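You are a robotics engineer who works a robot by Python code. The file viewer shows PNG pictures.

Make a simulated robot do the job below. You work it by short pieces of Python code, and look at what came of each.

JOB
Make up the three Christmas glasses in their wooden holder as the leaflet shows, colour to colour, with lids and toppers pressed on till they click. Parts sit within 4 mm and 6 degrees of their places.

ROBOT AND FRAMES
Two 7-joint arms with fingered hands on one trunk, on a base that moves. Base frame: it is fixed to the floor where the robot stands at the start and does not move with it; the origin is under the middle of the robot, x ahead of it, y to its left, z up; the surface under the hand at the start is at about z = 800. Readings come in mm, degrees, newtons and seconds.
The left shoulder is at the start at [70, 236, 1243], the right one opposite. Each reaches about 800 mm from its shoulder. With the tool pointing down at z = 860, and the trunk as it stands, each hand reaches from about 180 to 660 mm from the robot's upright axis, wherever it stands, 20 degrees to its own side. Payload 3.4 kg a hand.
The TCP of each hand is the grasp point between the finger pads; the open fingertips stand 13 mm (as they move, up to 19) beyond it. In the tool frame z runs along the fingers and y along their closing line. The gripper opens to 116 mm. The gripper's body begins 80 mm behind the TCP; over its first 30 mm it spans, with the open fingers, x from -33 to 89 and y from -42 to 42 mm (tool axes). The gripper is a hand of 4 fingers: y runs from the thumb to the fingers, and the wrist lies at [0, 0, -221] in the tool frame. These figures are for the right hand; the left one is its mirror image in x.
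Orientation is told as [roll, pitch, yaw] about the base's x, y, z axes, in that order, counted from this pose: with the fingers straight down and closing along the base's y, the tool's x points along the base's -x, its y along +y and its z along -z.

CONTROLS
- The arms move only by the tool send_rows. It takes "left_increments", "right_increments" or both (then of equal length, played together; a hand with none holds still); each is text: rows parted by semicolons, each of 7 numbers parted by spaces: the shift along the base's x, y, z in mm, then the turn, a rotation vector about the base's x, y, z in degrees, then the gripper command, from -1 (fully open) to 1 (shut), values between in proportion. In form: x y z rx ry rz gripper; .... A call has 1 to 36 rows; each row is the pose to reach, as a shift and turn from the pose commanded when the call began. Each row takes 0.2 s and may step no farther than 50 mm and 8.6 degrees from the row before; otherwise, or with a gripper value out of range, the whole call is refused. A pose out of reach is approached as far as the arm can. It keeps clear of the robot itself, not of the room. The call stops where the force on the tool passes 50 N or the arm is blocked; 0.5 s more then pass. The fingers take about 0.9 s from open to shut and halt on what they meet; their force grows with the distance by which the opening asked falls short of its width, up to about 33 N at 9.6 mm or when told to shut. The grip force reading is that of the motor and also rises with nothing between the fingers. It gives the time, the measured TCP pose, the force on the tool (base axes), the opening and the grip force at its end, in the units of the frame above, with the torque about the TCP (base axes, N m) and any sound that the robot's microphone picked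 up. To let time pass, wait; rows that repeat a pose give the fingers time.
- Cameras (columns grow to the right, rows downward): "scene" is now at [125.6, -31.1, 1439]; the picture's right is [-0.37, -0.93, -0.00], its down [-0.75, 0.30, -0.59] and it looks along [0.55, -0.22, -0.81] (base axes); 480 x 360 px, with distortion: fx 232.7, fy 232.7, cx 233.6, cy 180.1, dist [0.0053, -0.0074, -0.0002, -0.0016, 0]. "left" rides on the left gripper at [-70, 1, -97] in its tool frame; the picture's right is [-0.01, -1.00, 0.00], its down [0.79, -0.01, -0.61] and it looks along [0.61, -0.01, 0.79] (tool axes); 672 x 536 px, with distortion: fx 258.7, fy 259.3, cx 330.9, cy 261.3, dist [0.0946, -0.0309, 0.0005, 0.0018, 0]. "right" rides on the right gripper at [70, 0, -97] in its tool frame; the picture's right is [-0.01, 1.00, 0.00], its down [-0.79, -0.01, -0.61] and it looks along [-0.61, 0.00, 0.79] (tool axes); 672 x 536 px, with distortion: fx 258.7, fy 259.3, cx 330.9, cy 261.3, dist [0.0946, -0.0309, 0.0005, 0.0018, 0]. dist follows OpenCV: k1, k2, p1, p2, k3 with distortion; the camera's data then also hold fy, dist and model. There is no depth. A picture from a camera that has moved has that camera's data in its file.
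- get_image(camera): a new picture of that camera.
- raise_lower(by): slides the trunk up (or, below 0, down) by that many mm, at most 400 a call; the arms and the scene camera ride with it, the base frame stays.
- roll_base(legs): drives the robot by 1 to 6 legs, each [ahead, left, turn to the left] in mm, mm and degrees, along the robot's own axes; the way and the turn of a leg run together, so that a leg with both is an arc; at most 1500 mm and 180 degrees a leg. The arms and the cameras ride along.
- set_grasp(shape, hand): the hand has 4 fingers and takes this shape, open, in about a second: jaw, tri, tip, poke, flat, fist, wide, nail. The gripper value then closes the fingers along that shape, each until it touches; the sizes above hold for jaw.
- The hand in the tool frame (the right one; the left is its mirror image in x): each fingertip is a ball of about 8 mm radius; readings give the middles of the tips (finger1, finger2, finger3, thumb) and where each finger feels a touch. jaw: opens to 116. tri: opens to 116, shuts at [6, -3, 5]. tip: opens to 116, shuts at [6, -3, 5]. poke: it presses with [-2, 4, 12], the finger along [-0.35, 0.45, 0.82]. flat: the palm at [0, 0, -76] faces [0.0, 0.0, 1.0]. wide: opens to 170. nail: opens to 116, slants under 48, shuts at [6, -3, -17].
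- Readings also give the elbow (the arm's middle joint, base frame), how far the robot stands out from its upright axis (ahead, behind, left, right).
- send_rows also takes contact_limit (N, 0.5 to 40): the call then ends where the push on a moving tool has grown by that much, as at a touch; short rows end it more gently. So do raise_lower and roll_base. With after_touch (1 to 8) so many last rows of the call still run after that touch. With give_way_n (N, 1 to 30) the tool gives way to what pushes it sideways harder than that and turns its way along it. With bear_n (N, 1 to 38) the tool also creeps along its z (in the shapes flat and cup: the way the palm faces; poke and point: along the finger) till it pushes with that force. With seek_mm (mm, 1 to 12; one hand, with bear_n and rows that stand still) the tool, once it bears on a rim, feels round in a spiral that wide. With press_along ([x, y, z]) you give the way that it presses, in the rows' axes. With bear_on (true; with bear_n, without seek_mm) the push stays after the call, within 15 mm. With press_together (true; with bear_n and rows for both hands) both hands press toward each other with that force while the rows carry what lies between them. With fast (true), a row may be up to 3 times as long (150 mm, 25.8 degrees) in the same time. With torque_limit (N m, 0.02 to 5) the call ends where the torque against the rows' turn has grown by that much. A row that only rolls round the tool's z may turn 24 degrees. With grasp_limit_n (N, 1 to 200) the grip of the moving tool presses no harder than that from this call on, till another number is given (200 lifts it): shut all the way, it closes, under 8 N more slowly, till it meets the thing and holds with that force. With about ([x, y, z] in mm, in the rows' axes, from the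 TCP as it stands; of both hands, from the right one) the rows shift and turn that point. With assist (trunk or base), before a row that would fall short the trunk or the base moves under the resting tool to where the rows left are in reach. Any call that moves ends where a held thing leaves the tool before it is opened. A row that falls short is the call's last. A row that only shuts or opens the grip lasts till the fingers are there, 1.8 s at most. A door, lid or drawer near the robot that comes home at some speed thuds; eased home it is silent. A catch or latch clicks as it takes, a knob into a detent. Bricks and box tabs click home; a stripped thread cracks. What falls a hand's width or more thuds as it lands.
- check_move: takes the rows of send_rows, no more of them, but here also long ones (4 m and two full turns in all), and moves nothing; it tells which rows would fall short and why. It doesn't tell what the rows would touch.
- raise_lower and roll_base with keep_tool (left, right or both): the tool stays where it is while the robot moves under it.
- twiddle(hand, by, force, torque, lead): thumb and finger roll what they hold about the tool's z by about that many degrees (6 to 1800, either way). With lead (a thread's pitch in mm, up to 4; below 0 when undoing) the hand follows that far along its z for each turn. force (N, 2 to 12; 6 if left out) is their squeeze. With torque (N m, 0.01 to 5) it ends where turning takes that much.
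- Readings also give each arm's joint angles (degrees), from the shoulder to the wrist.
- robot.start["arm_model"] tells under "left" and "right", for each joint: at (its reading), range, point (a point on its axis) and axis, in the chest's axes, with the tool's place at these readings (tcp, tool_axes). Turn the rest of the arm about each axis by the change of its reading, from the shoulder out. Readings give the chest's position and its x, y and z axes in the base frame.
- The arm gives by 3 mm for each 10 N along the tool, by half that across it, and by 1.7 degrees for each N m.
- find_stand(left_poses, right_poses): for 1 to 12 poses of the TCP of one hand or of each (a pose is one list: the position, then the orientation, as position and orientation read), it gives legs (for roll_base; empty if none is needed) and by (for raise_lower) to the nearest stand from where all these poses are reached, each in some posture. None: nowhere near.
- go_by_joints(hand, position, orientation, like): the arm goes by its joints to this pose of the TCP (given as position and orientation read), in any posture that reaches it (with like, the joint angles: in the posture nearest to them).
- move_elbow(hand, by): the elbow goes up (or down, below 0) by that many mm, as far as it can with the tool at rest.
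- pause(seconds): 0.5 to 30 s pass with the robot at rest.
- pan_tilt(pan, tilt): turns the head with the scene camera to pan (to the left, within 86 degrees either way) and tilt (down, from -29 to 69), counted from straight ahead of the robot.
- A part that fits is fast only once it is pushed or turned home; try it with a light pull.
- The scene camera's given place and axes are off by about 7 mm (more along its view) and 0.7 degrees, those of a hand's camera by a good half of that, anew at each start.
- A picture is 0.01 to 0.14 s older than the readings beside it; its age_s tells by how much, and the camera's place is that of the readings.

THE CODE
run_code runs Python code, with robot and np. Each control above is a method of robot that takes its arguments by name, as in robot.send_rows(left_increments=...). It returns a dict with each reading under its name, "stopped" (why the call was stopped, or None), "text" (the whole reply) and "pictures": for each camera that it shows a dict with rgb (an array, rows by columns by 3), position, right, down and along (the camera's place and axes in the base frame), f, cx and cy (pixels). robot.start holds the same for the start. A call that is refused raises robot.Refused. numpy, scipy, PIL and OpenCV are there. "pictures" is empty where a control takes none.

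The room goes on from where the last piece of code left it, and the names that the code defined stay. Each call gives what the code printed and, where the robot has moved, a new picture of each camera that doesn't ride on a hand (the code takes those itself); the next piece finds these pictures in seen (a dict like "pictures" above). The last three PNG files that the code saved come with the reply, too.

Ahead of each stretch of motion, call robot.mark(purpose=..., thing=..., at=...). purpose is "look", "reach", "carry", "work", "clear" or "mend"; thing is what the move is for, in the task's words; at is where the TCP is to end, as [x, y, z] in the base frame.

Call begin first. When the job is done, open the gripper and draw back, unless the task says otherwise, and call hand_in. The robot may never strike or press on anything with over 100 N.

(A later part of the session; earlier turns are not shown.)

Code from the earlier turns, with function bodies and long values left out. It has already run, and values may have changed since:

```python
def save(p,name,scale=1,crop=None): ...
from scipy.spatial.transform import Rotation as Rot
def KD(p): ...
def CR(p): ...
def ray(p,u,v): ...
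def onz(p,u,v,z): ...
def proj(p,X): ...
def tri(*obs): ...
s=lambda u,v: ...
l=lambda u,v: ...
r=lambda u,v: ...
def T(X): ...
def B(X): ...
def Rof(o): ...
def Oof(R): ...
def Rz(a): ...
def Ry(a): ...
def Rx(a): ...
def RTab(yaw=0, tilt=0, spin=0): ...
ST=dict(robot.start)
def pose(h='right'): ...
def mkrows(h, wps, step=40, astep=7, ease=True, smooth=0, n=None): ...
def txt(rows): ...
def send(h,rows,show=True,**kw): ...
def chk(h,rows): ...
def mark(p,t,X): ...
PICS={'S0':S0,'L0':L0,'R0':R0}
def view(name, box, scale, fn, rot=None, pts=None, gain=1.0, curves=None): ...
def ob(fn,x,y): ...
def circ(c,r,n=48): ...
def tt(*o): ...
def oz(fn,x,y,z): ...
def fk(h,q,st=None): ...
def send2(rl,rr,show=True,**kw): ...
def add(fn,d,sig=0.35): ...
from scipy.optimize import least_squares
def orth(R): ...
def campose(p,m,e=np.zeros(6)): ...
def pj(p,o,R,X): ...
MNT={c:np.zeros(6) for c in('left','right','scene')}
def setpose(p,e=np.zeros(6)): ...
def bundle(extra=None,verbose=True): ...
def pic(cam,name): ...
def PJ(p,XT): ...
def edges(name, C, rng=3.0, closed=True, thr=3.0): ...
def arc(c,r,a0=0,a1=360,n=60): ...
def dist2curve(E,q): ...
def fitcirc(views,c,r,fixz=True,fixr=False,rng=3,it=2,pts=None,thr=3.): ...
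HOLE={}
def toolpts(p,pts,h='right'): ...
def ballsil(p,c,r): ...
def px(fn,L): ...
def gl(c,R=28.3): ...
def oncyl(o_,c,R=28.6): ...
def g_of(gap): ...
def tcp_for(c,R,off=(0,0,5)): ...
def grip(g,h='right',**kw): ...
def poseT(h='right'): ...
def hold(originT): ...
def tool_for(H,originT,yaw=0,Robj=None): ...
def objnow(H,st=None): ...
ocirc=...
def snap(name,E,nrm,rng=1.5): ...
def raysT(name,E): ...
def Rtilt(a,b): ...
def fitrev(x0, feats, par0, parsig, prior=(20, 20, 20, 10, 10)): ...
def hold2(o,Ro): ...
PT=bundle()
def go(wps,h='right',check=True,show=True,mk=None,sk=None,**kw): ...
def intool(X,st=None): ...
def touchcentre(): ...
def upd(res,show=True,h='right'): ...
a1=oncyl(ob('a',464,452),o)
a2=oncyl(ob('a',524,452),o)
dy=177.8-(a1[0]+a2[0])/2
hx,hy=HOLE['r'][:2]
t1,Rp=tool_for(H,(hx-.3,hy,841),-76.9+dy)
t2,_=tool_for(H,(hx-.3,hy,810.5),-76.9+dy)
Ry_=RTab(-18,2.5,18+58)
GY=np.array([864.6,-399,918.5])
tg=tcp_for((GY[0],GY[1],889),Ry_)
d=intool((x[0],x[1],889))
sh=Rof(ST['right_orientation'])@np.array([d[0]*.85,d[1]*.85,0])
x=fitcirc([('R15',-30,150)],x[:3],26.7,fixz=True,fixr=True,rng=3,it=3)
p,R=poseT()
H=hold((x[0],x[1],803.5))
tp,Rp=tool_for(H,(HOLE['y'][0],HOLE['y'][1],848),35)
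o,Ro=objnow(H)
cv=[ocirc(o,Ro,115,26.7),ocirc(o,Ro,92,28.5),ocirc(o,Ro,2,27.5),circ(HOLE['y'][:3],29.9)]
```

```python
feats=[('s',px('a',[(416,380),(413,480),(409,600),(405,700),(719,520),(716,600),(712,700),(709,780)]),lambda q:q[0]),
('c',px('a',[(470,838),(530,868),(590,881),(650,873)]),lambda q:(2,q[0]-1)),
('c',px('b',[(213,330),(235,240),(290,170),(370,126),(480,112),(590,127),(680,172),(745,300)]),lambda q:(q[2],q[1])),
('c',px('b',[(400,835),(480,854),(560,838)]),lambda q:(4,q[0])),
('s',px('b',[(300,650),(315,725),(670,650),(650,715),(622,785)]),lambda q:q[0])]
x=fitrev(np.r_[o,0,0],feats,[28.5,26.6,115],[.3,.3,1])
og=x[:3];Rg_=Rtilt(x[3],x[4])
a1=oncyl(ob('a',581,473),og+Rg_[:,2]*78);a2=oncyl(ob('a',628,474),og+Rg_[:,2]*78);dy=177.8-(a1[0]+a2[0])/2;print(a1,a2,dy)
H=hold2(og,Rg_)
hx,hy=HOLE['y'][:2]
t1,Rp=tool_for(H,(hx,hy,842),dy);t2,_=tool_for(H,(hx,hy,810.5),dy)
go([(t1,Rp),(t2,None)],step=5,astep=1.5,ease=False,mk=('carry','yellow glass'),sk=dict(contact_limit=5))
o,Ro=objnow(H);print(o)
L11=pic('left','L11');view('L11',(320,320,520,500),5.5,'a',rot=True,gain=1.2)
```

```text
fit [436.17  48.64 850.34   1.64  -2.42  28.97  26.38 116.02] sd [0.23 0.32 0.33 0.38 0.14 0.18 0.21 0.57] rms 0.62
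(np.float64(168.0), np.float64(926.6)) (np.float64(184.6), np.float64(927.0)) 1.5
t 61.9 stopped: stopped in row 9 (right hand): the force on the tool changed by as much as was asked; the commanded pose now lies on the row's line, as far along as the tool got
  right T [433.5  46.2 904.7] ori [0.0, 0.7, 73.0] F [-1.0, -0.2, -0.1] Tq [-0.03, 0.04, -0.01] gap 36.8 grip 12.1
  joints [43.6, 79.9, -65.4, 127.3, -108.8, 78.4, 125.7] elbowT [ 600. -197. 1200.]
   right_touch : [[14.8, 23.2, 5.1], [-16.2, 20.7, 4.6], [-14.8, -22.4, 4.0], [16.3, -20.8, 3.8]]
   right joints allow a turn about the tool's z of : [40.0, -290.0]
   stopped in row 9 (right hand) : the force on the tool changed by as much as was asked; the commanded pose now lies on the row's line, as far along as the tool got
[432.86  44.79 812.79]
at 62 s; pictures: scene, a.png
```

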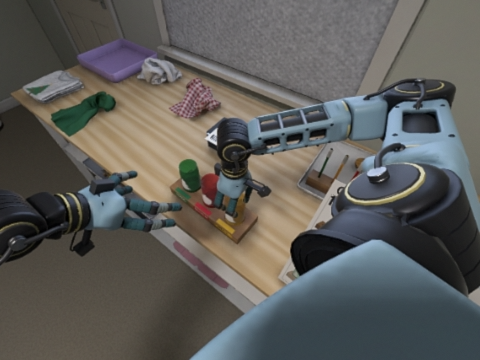

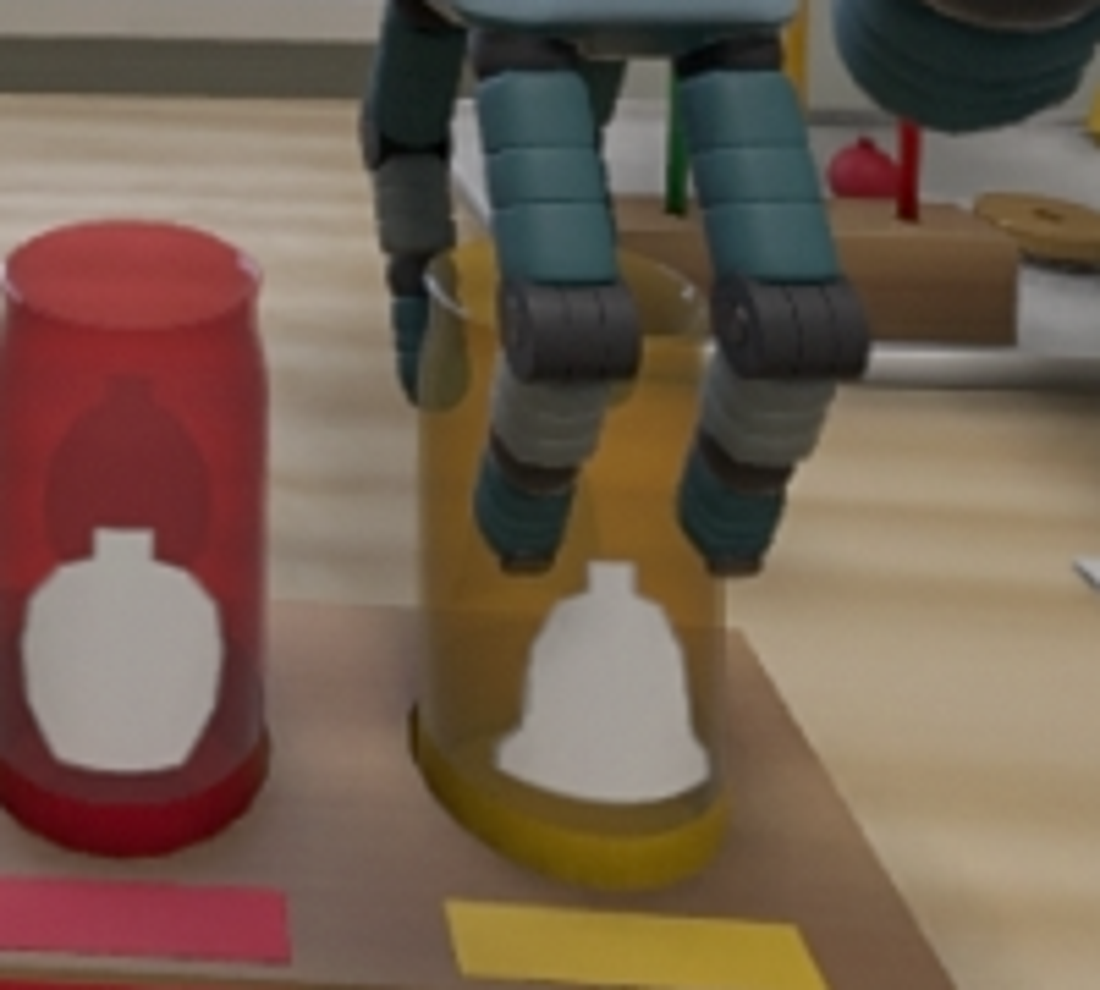

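```python
def clear():
    P=T(fk('right',ST['right_joint angles'])[0]);t=np.linspace(0,1,60)[:,None];out=[]
    for a,b in((1,3),(3,5),(5,7)):
        Q=P[a]+(P[b]-P[a])*t;w=np.clip(Q[:,1],-585,-142);out.append(np.linalg.norm(Q-np.c_[0*w+524,w,0*w+1067],axis=1).min())
    print('  axis to leaflet top (upper arm, forearm, hand)',np.round(out))
p,R=poseT()
mark('clear','yellow glass',p+[0,0,70])
grip(g_of(70),show=False)
LB=np.array([784,-276,821.2])
go([(p+[0,0,60],None,None),((520,20,1035),None,None),((720,-150,1040),RTab(115)),((780,-270,1010),RTab(125)),((LB[0],LB[1],900),None)],step=42,smooth=.7,mk=('reach','lid'))
clear()
R17=pic('right','R17');L12=pic('left','L12')
x=fitcirc([('R17',25,225)],LB,27.8,fixz=True,fixr=False,rng=4,it=3)
view('R17',None,2,'a',gain=1.2,curves=[circ(x[:3],x[3])])
view('L12',(190,330,480,490),4.8,'b',rot=True,gain=1.2)
view('L9',(455,335,600,385),10,'c',rot=True,gain=1.3,curves=[circ(x[:3]-[0,0,dz],x[3]) for dz in(0,10)])
```

```text
t 67.2 stopped: None
  right T [ 784.8 -278.1  900.2] ori [0.2, -0.1, 103.4] F [0.4, 0.0, -0.3] Tq [0.01, 0.0, -0.03] gap 70.1 grip 0.1
  joints [74.6, 127.0, -111.1, 81.9, -74.1, 59.0, -3.8] elbowT [ 543. -389. 1269.]
   right joints allow a turn about the tool's z of : [240.0, -170.0]
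  axis to leaflet top (upper arm, forearm, hand) [202. 186. 260.]
circle [ 783.31 -277.11  821.2    27.85] n [60] med 0.1
at 67 s; pictures: scene, a.png, b.png, c.png
```

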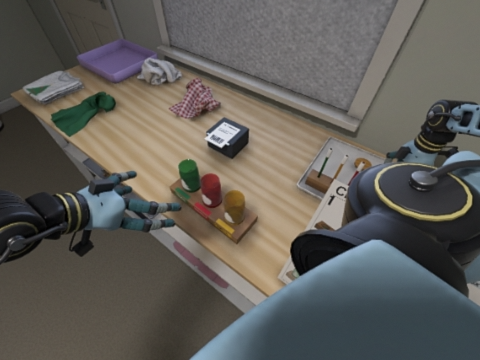

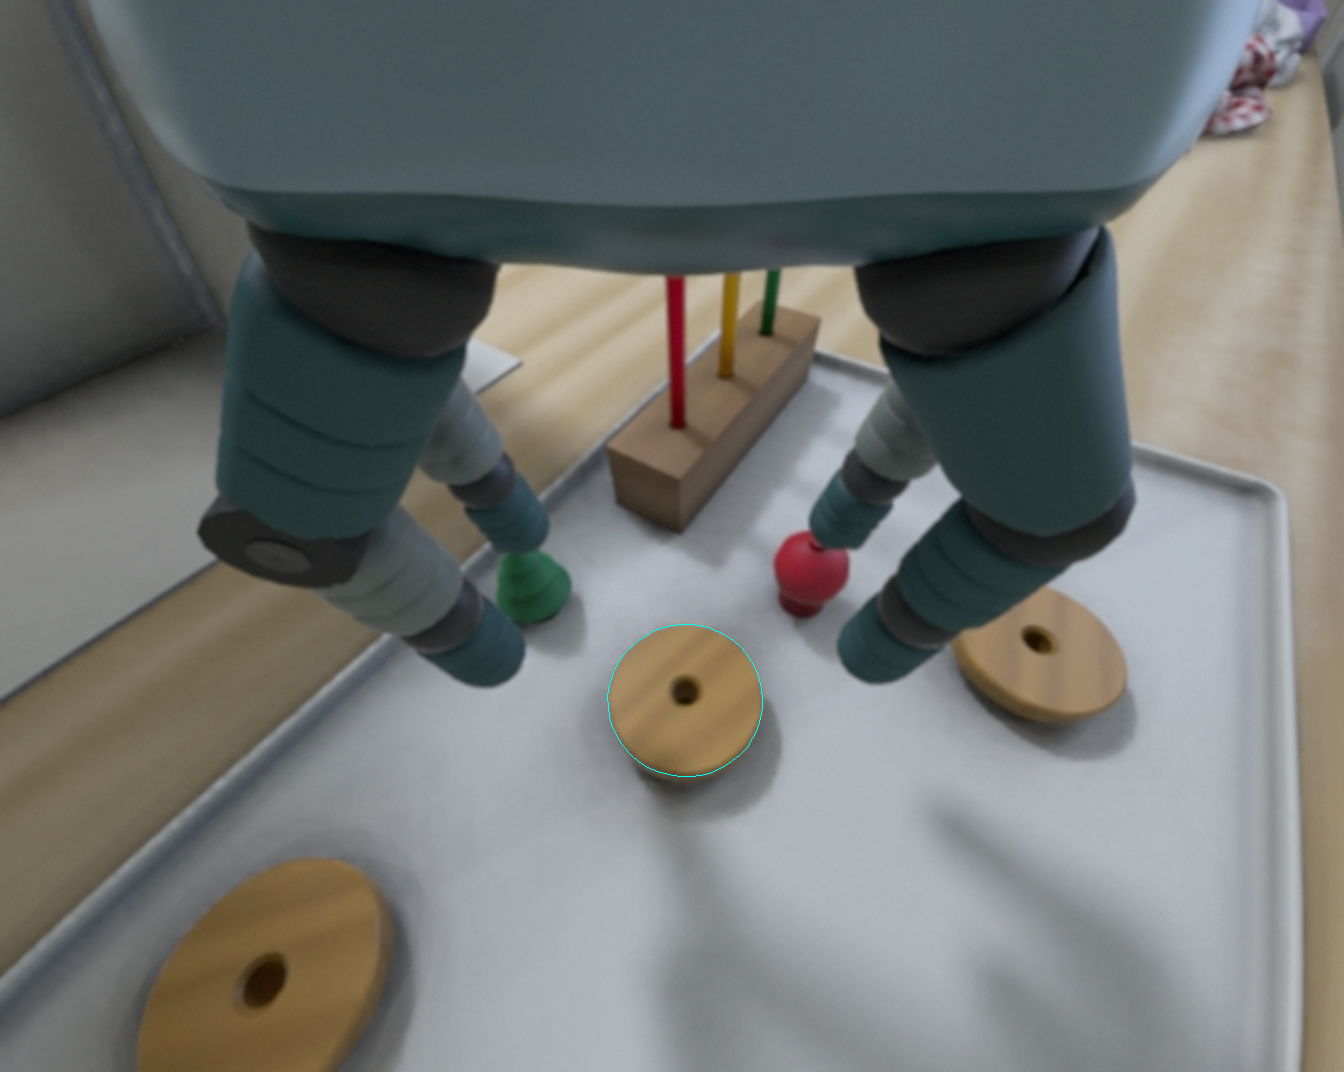

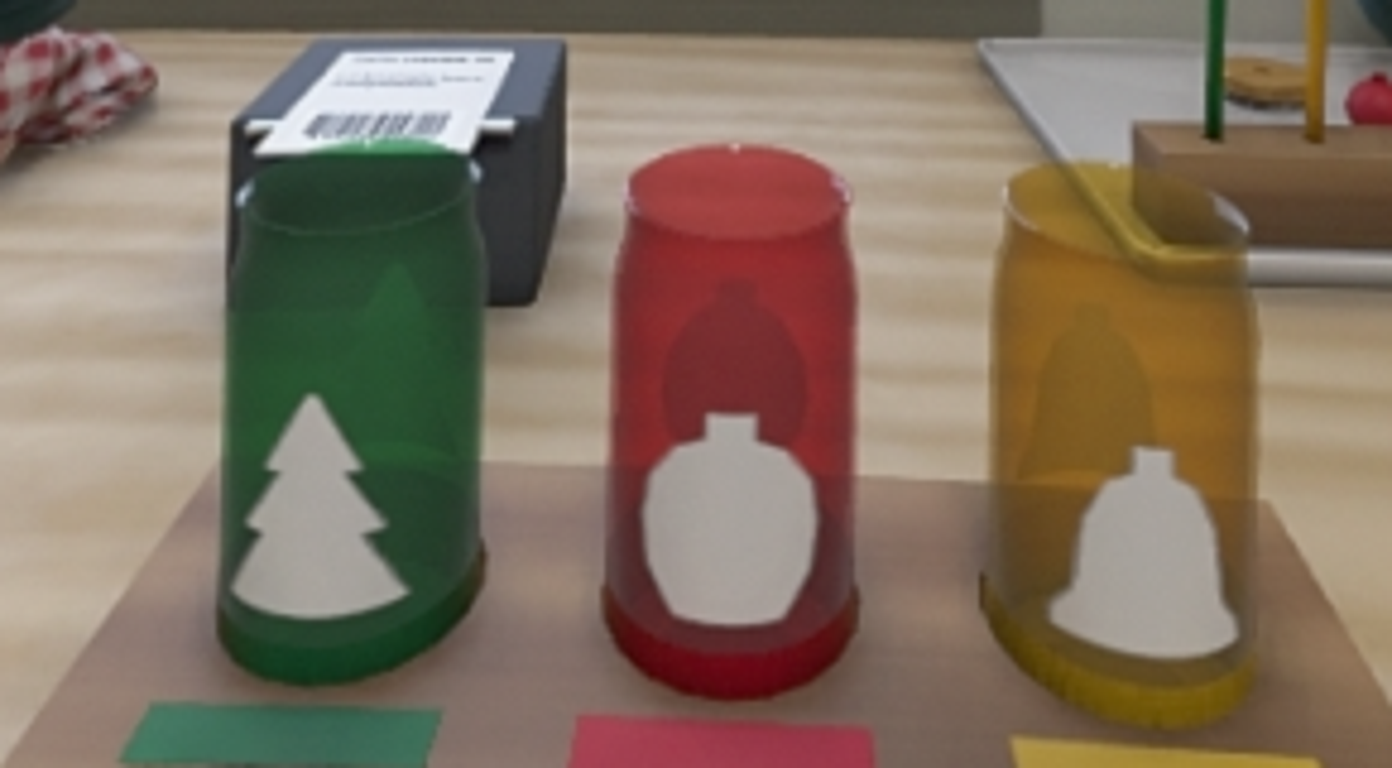

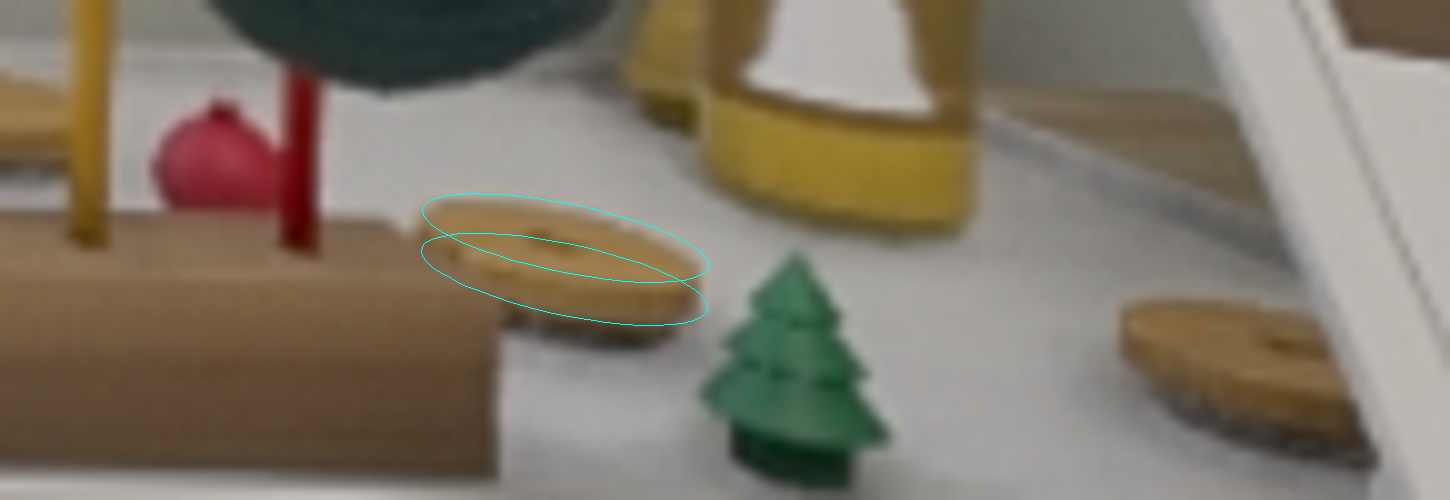

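```python
LB=np.array([783.6,-276.6,820.8])
go([((LB[0],LB[1],822),RTab(125),g_of(66))],step=22,mk=('reach','lid'))
clear()
R18=pic('right','R18');x=fitcirc([('R18',25,225)],LB,27.9,fixz=False,fixr=True,rng=5,it=3);d=intool(x[:3]);print(d)
view('R18',(130,130,550,480),3,'a',gain=1.2,curves=[circ(x[:3],x[3]),circ(x[:3]-[0,0,9],x[3])]+[ballsil(R18,c,8) for c in toolpts(R18,ST['right_fingertips'])])
L13=pic('left','L13');view('L13',(455,300,600,385),10,'c',rot=True,gain=1.3,curves=[ballsil(L13,c,8) for c in toolpts(R18,ST['right_fingertips'])])
```

```text
t 68.7 stopped: None
  right T [ 783.2 -274.9  821.3] ori [-0.1, 0.1, 103.8] F [0.4, 0.8, -0.2] Tq [0.03, 0.0, -0.04] gap 66.8 grip 0.1
  joints [85.7, 118.7, -130.7, 73.2, -72.0, 48.5, -5.8] elbowT [ 563. -366. 1239.]
   right joints allow a turn about the tool's z of : [240.0, -160.0]
  axis to leaflet top (upper arm, forearm, hand) [173. 154. 257.]
circle [ 783.67 -276.54  821.35   27.9 ] n [59] med 0.18
[ 1.63  0.57 -0.05]
at 69 s; pictures: scene, a.png, c.png
```

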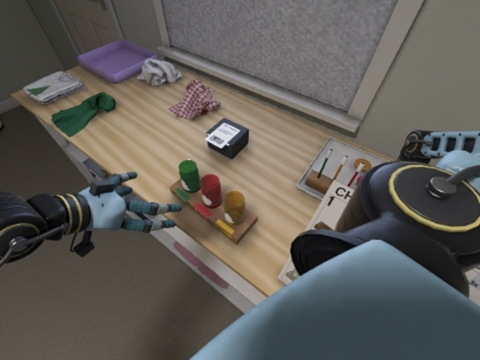

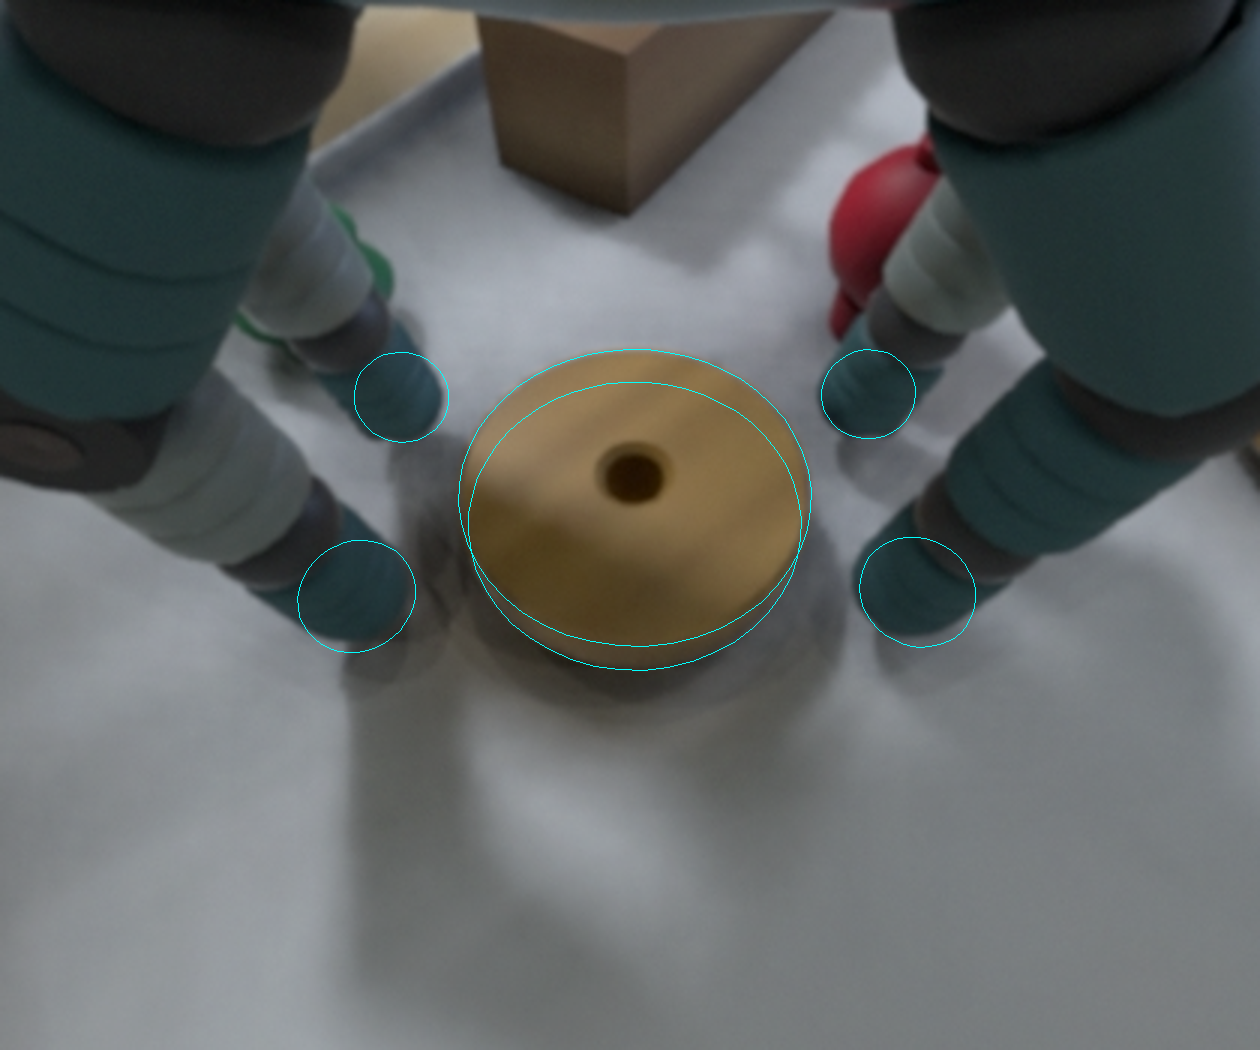

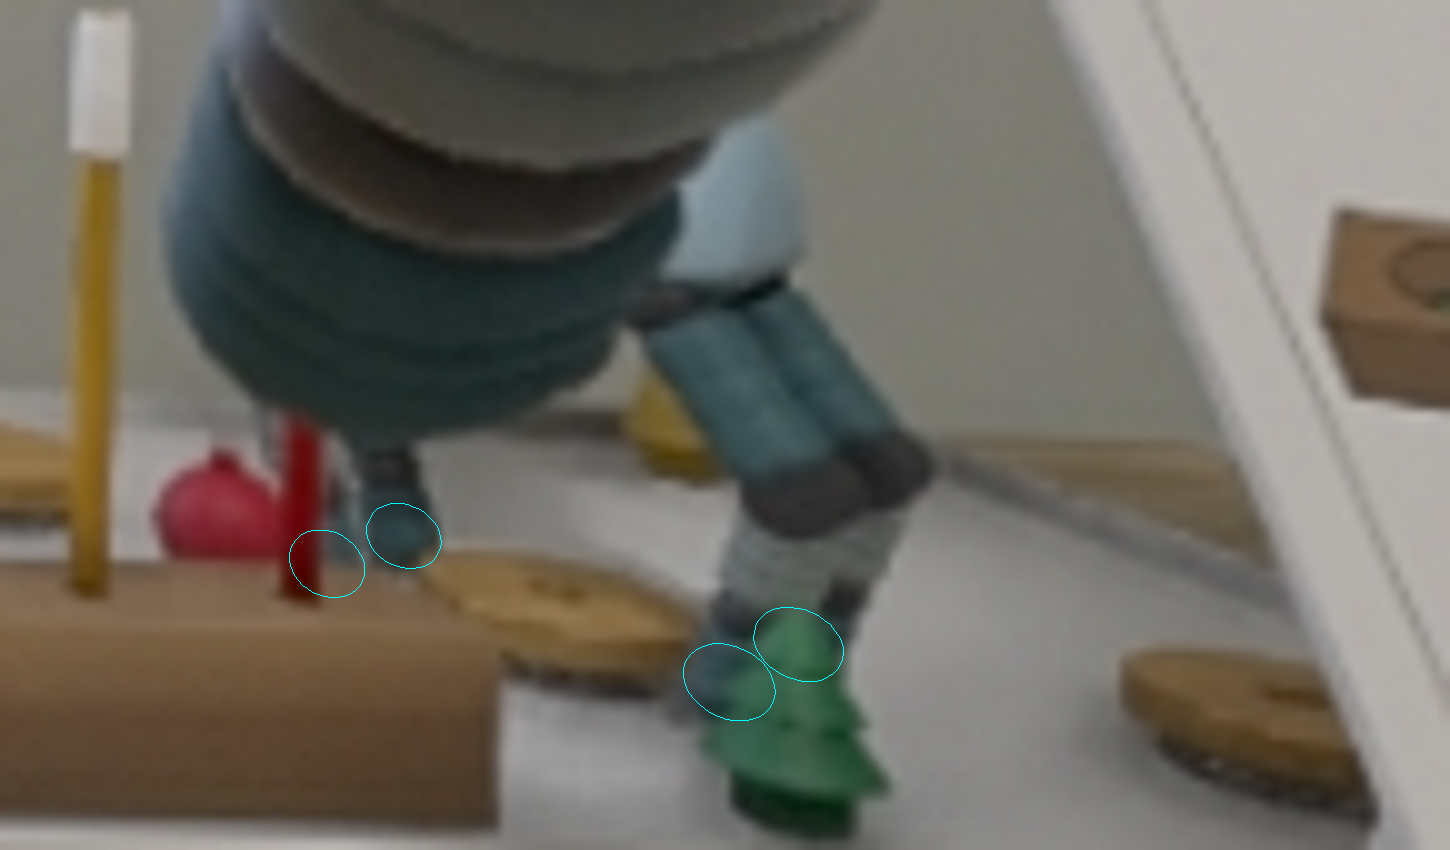

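```python
sh=Rof(ST['right_orientation'])@np.array([1.2,.3,0])
mark('reach','lid',LB)
send('right',np.array([np.r_[sh,0,0,0,g_of(60)],np.r_[sh,0,0,0,1]]),grasp_limit_n=16);print(ST['right_fingertips'],touchcentre())
R19=pic('right','R19');xl=fitcirc([('R19',70,180)],LB,27.9,fixz=False,fixr=True,rng=5,it=3);print(intool(xl[:3]))
view('R19',(220,180,480,440),4,'a',gain=1.2,curves=[circ(xl[:3],xl[3]),circ(xl[:3]-[0,0,9],xl[3])])
def register(name,verbose=True):
    # refine a picture's pose on the holder's coloured patches and edges
    p=PICS[name];setpose(p);segs=[]
    for c in 'gry':
        for a,b in(('FL','FR'),('FR','BR'),('BR','BL'),('BL','FL')): segs.append((PT[c+a],PT[c+b]))
    segs+= [(PT['hFL'],PT['hBL']),(PT['hFR'],PT['hBR'])]
    Es=[edges(name,a+(b-a)*np.linspace(.15,.85,10)[:,None],2.5,thr=6) for a,b in segs]
    def f(e):
        o,R=campose(p,MNT[p['cam']],e)
        return np.concatenate([dist2curve(E,pj(p,o,R,B(a+(b-a)*np.linspace(0,1,8)[:,None])))/.5 for E,(a,b) in zip(Es,segs) if len(E)]+[e/np.array([.6,.6,.6,.12,.12,.12])])
    sol=least_squares(f,np.zeros(6),loss='cauchy',f_scale=1.);setpose(p,sol.x)
    if verbose: print('reg',name,sol.x.round(2))
register('L12')
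RIM={}
for k in 'gry':
    RIM[k]=fitcirc([('L12',-110,110),('L12',130,230)],np.r_[HOLE[k][:2],928],26.6,fixz=True,fixr=False,rng=2.5,it=2)
view('L12',(190,330,480,490),4.8,'b',rot=True,gain=1.2,curves=[circ(RIM[k][:3],RIM[k][3]) for k in 'gry']+[arc(HOLE[k][:3],29.9,90,270) for k in 'gry'])
```

```text
t 70.3 stopped: None
  right T [ 783.7 -276.2  821.9] ori [-0.1, 0.1, 103.8] F [-0.4, -0.2, 0.5] Tq [-0.05, 0.03, -0.02] gap 36.7 grip 15.8
  joints [85.7, 118.8, -130.8, 73.1, -71.9, 48.5, -6.0] elbowT [ 564. -364. 1238.]
   right_touch : [[15.6, 22.3, 4.3], [-16.6, 22.0, 3.9], [-16.0, -23.1, 4.7], [16.5, -20.8, 2.5]]
   right joints allow a turn about the tool's z of : [240.0, -160.0]
[[19.7, 26.4, 4.3], [-19.0, 24.0, 4.8], [-19.4, -27.1, 4.2], [19.1, -22.7, 3.3]] (array([-0.54,  0.12]), np.float64(31.679748251785078))
circle [ 780.51 -274.43  818.81   27.9 ] n [54] med 0.12
[-3.28  1.61  3.08]
reg L12 [-0.02 -0.09  0.76  0.05 -0.09 -0.04]
circle [440.5  222.34 928.    25.02] n [38, 40] med 0.15
circle [437.29 133.68 928.    25.99] n [51, 60] med 0.1
circle [431.26  44.53 928.    26.12] n [51, 32] med 0.15
at 70 s; pictures: scene, a.png, b.png
```

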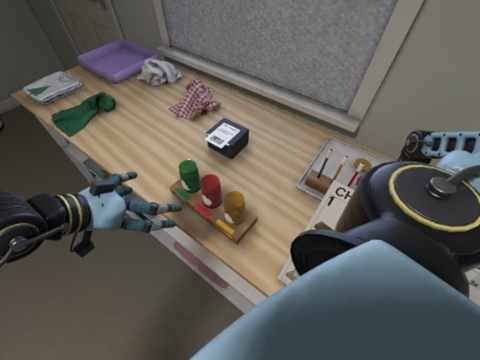

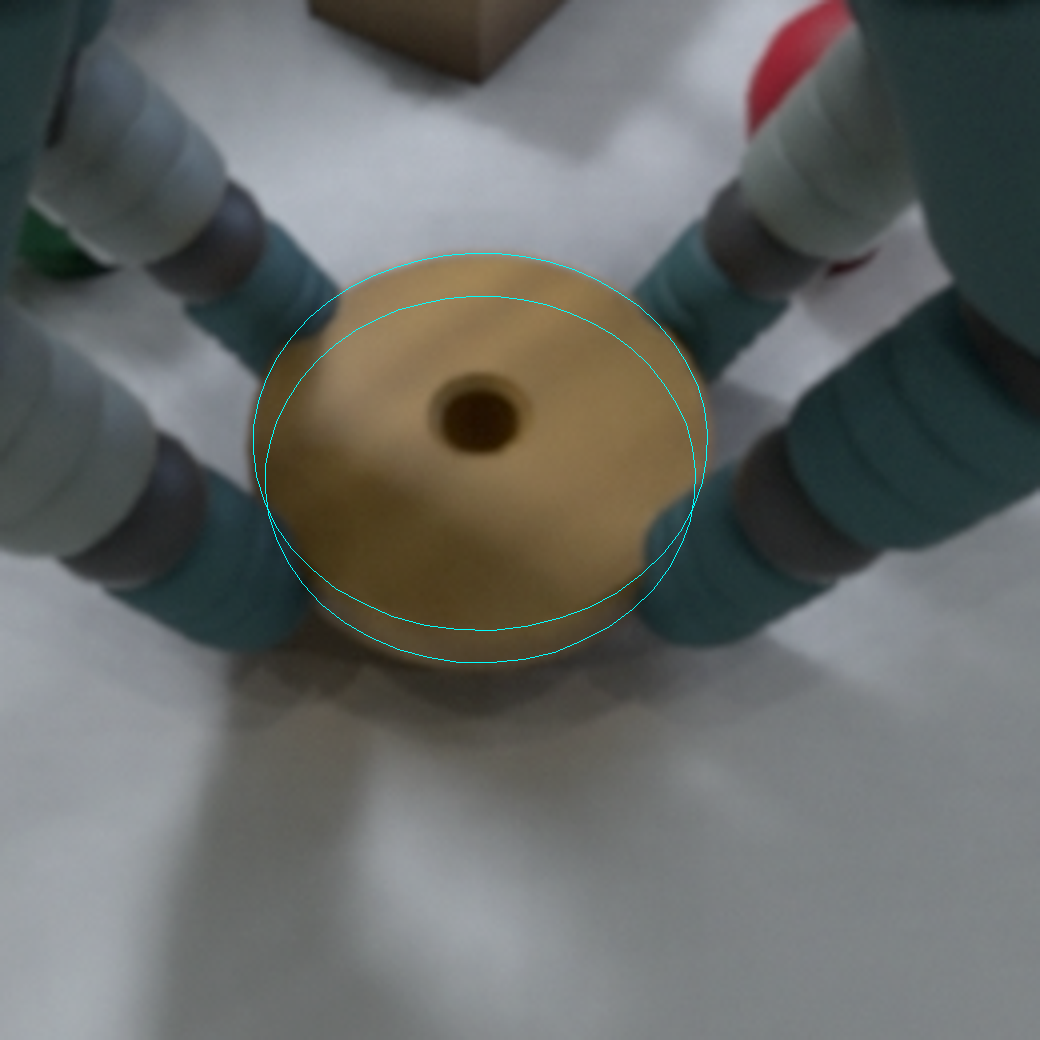

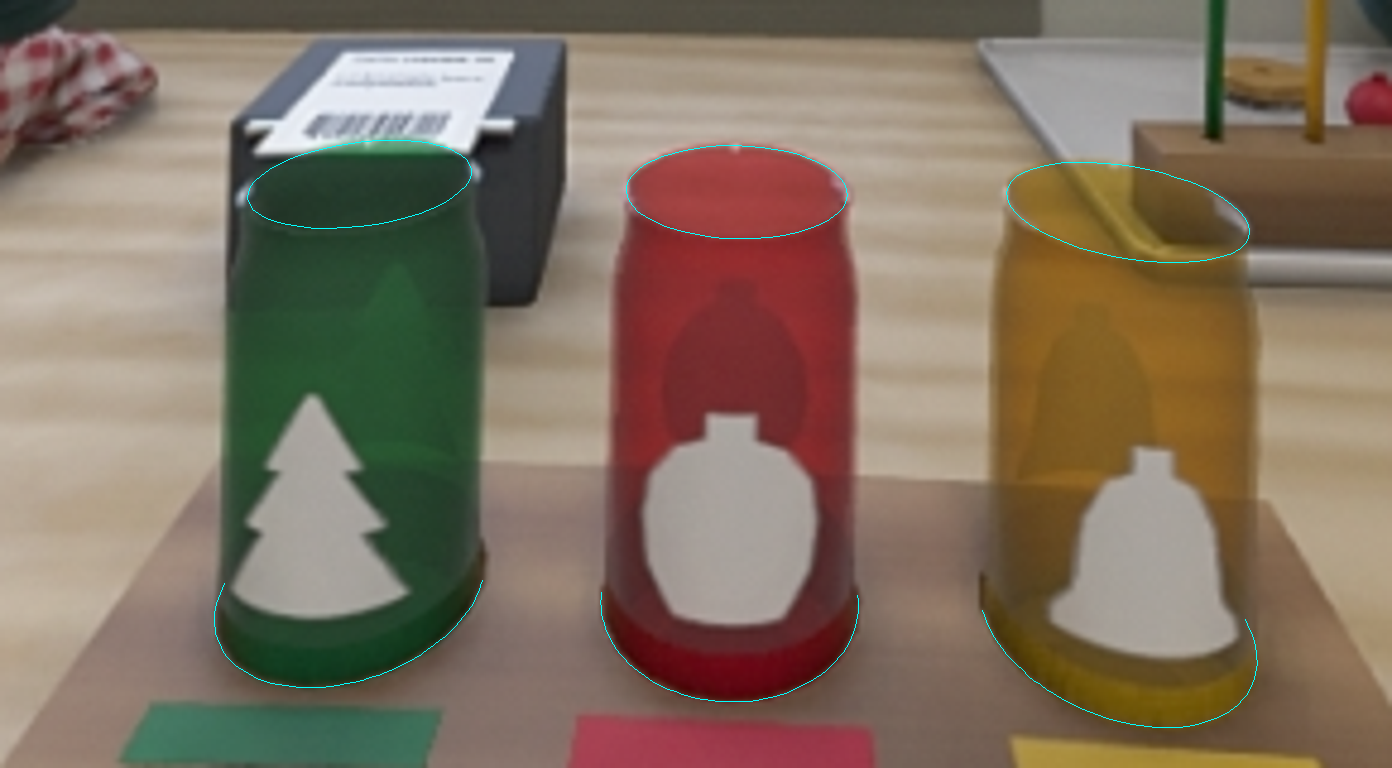

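```python
p,R=poseT();H=hold(p+R@np.array([-.5,.6,0.7]))   # origin: middle of the lid's top
RIM['g']=np.array([439.6,222.4,928,26.4])
tp,Rp=tool_for(H,(RIM['g'][0],RIM['g'][1],960),-35)
go([(p+[0,0,25],None),(p+[10,0,170],None),((750,-170,1035),None),((660,-20,1040),None),((470,190,1020),Rp),(tp+[3,-3,35],None),(tp,None)],step=42,smooth=.9,mk=('carry','lid'))
R20=pic('right','R20');L14=pic('left','L14');register('L14')
o,Ro=objnow(H);print(o,Rot.from_matrix(Ro).as_euler('xyz',degrees=True),touchcentre())
def lidc(o,Ro): return [ocirc(o,Ro,0,27.9),ocirc(o,Ro,-9,27.9),ocirc(o,Ro,-17.5,22)]
cv=lidc(o,Ro)+[circ(RIM['g'][:3],26.4)]
view('L14',(205,305,325,400),10,'a',rot=True,gain=1.2,curves=cv)
view('R20',(240,220,450,430),5,'b',gain=1.2,curves=cv)
view('L14',(205,305,325,400),10,'c',rot=True,gain=1.4)
```

```text
t 75.1 stopped: None
  right T [439.7 223.2 960. ] ori [0.1, 0.3, 68.5] F [-0.6, 0.3, -0.6] Tq [-0.05, 0.03, 0.01] gap 35.1 grip 15.5
  joints [64.2, 49.6, -64.3, 87.2, -106.8, 94.5, 115.6] elbowT [ 543.  -66. 1169.]
   right_touch : [[16.3, 22.0, 3.6], [-18.4, 21.2, 4.9], [-15.5, -22.0, 3.4], [17.9, -21.2, 4.2]]
   right joints allow a turn about the tool's z of : [60.0, -290.0]
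reg L14 [-0.03 -0.07  0.75  0.05 -0.08 -0.06]
[439.07 223.71 959.3 ] [ -0.28   0.05 -35.3 ] (array([-0.17, -0.  ]), np.float64(31.30570028597821))
at 75 s; pictures: scene, a.png, b.png, c.png
```

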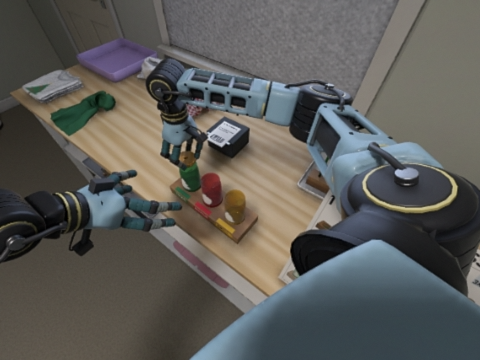

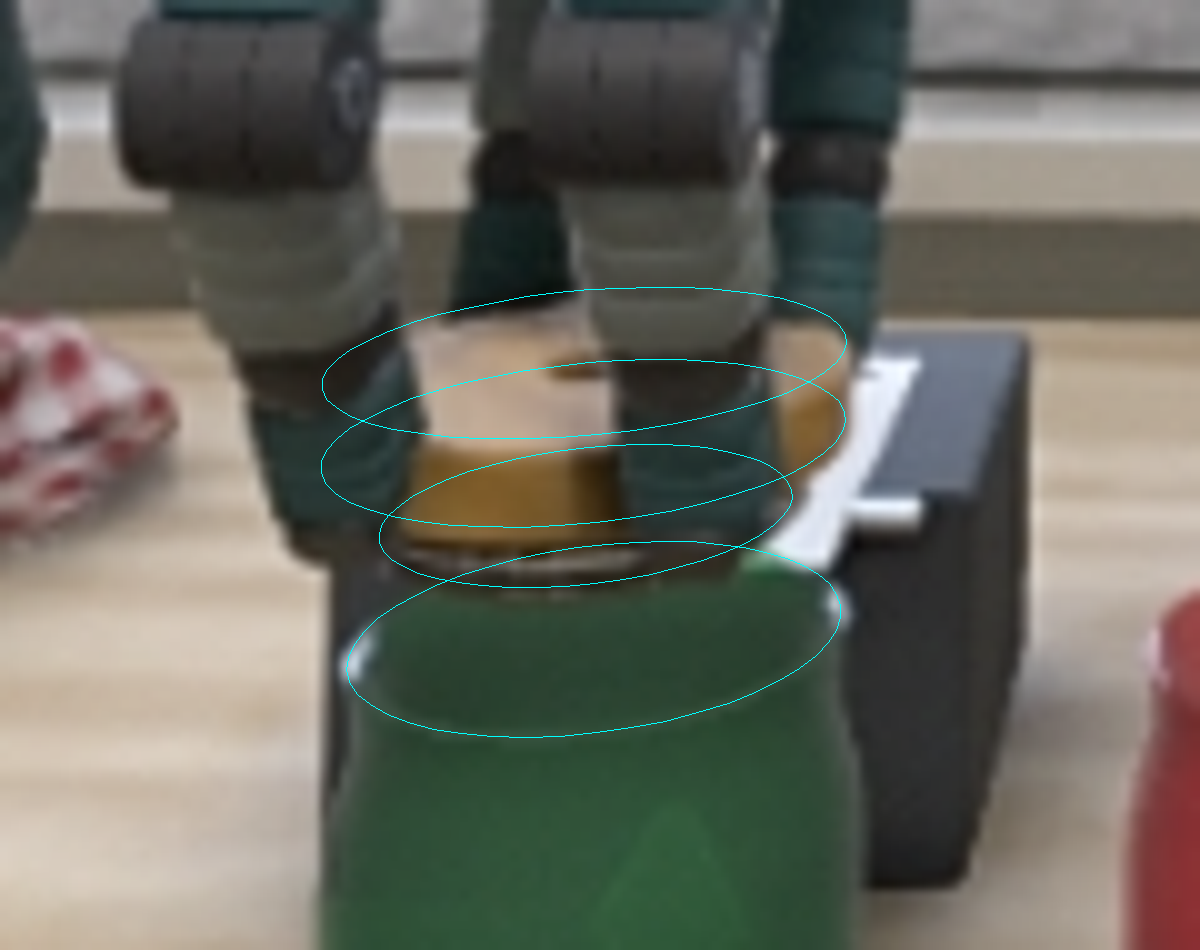

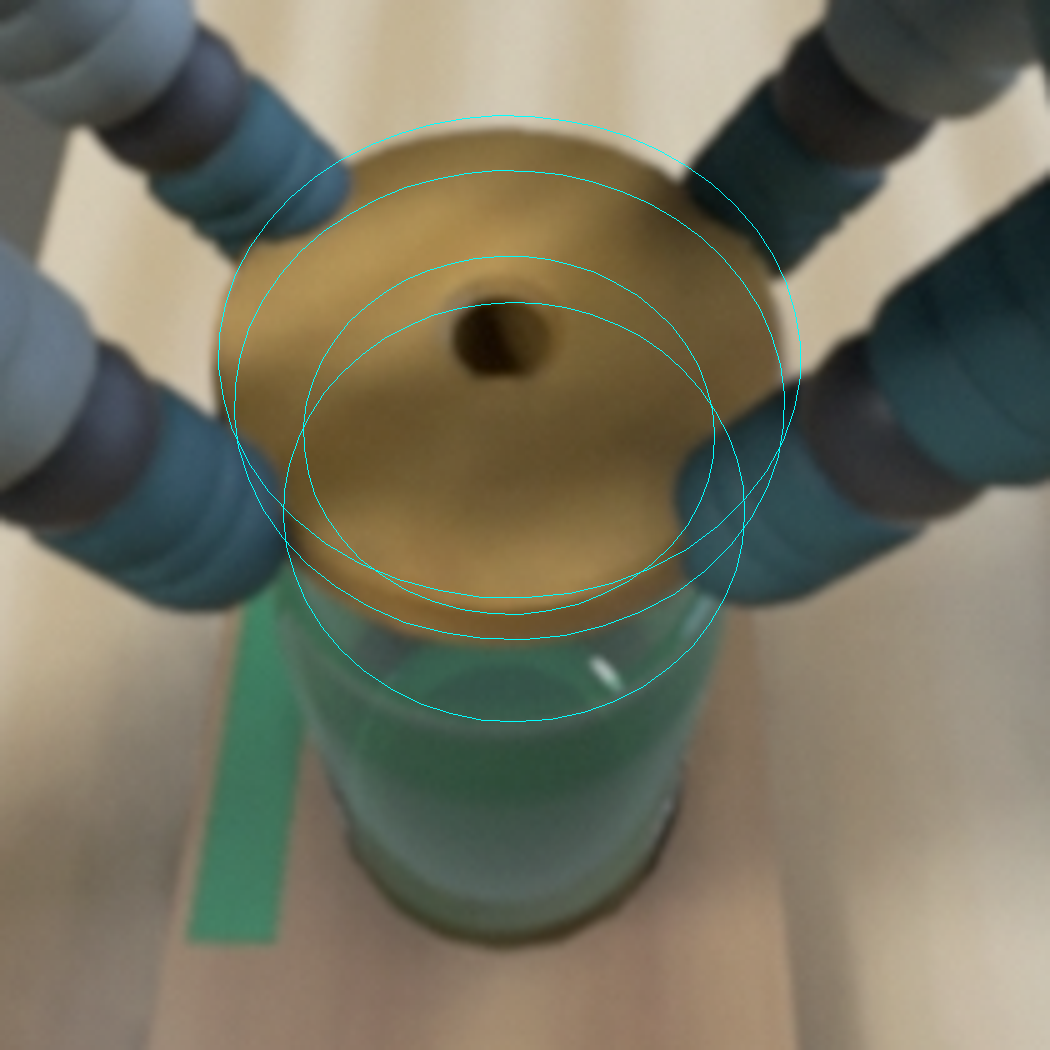

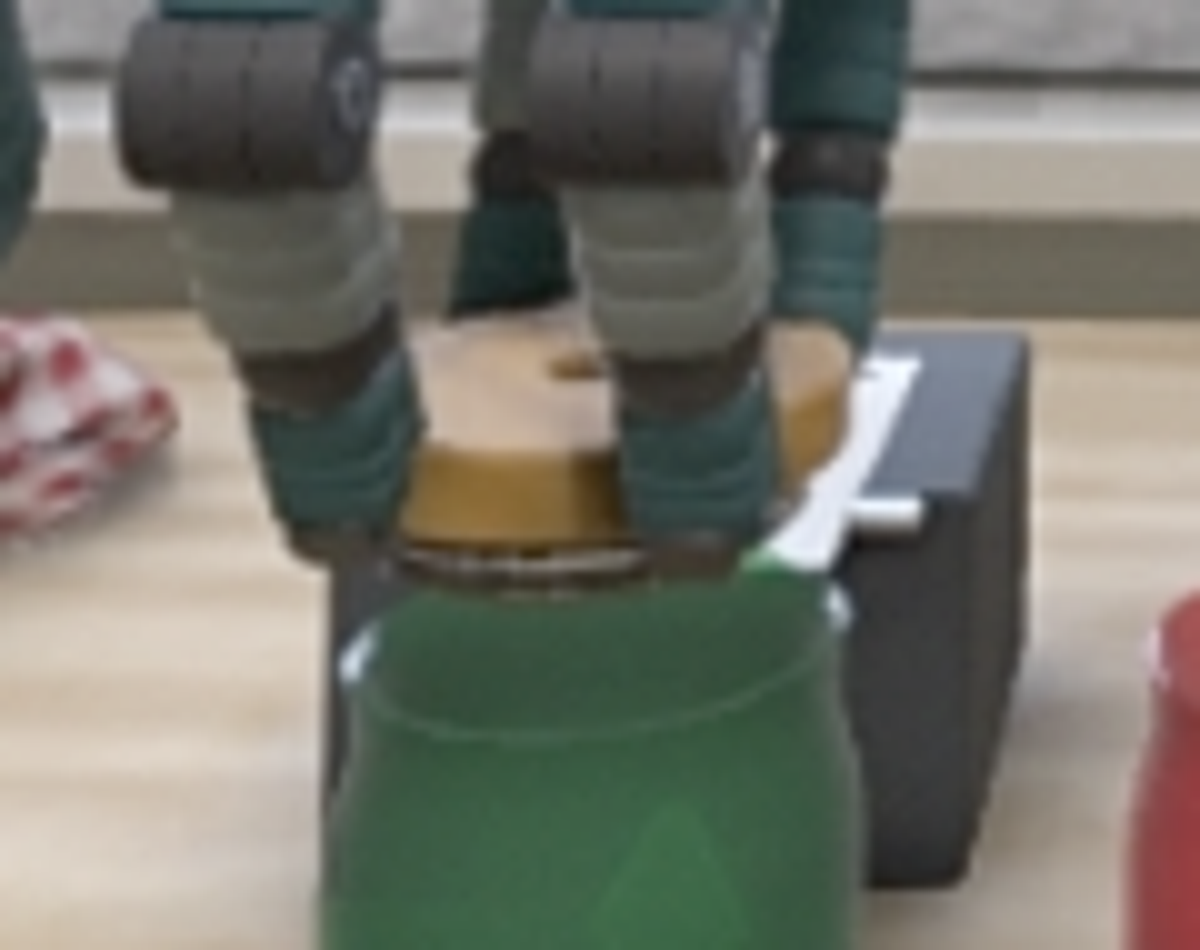

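```python
register('R20')
feats=[('c',px('b',[(380,148),(440,132),(500,127),(580,135),(650,160),(783,330),(785,370),(214,350),(215,390),(228,280)]),lambda q:(0,q[0])),
('c',px('b',[(400,631),(500,646),(600,630)]),lambda q:(-q[1],q[0])),
('p',px('b',[(500,330)]),lambda q:0),
('c',px('c',[(430,449),(520,452),(600,447),(450,320),(560,303),(790,322),(851,365)]),lambda q:(0,q[0])),
('c',px('c',[(420,540),(520,543),(610,536),(820,462)]),lambda q:(-q[1],q[0]))]
xl=fitrev(np.r_[o,0,0],feats,[27.9,9],[.4,1])
feats=[('c',px('b',[(330,660),(400,715),(500,735),(600,710)]),lambda q:(0,q[0]-.5)),
('c',px('c',[(343,668),(430,728),(530,740),(640,730),(760,690),(849,615)]),lambda q:(0,q[0]))]
xr=fitrev(np.r_[RIM['g'][:3],0,0],feats,[26.4],[.4],prior=(5,5,2,.1,.1))
cv=lidc(xl[:3],Rtilt(*xl[3:5]))+[circ(xr[:3],xr[5]),circ(HOLE['g'][:3],29.9)]
view('L14',(205,305,325,400),10,'d',rot=True,gain=1.2,curves=cv)
view('R20',(240,220,450,430),5,'e',gain=1.2,curves=cv)
```

```text
reg R20 [-0.55 -0.07  0.18 -0.02 -0.04 -0.06]
fit [438.72 223.6  957.98  -0.16   0.2   27.68   9.31] sd [0.1  0.19 0.26 0.58 0.49 0.11 0.3 ] rms 0.3
fit [438.73 221.41 928.49   0.     0.    26.99] sd [0.39 0.31 0.32 0.1  0.1  0.29] rms 0.39
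at 75 s; pictures: d.png, e.png
```

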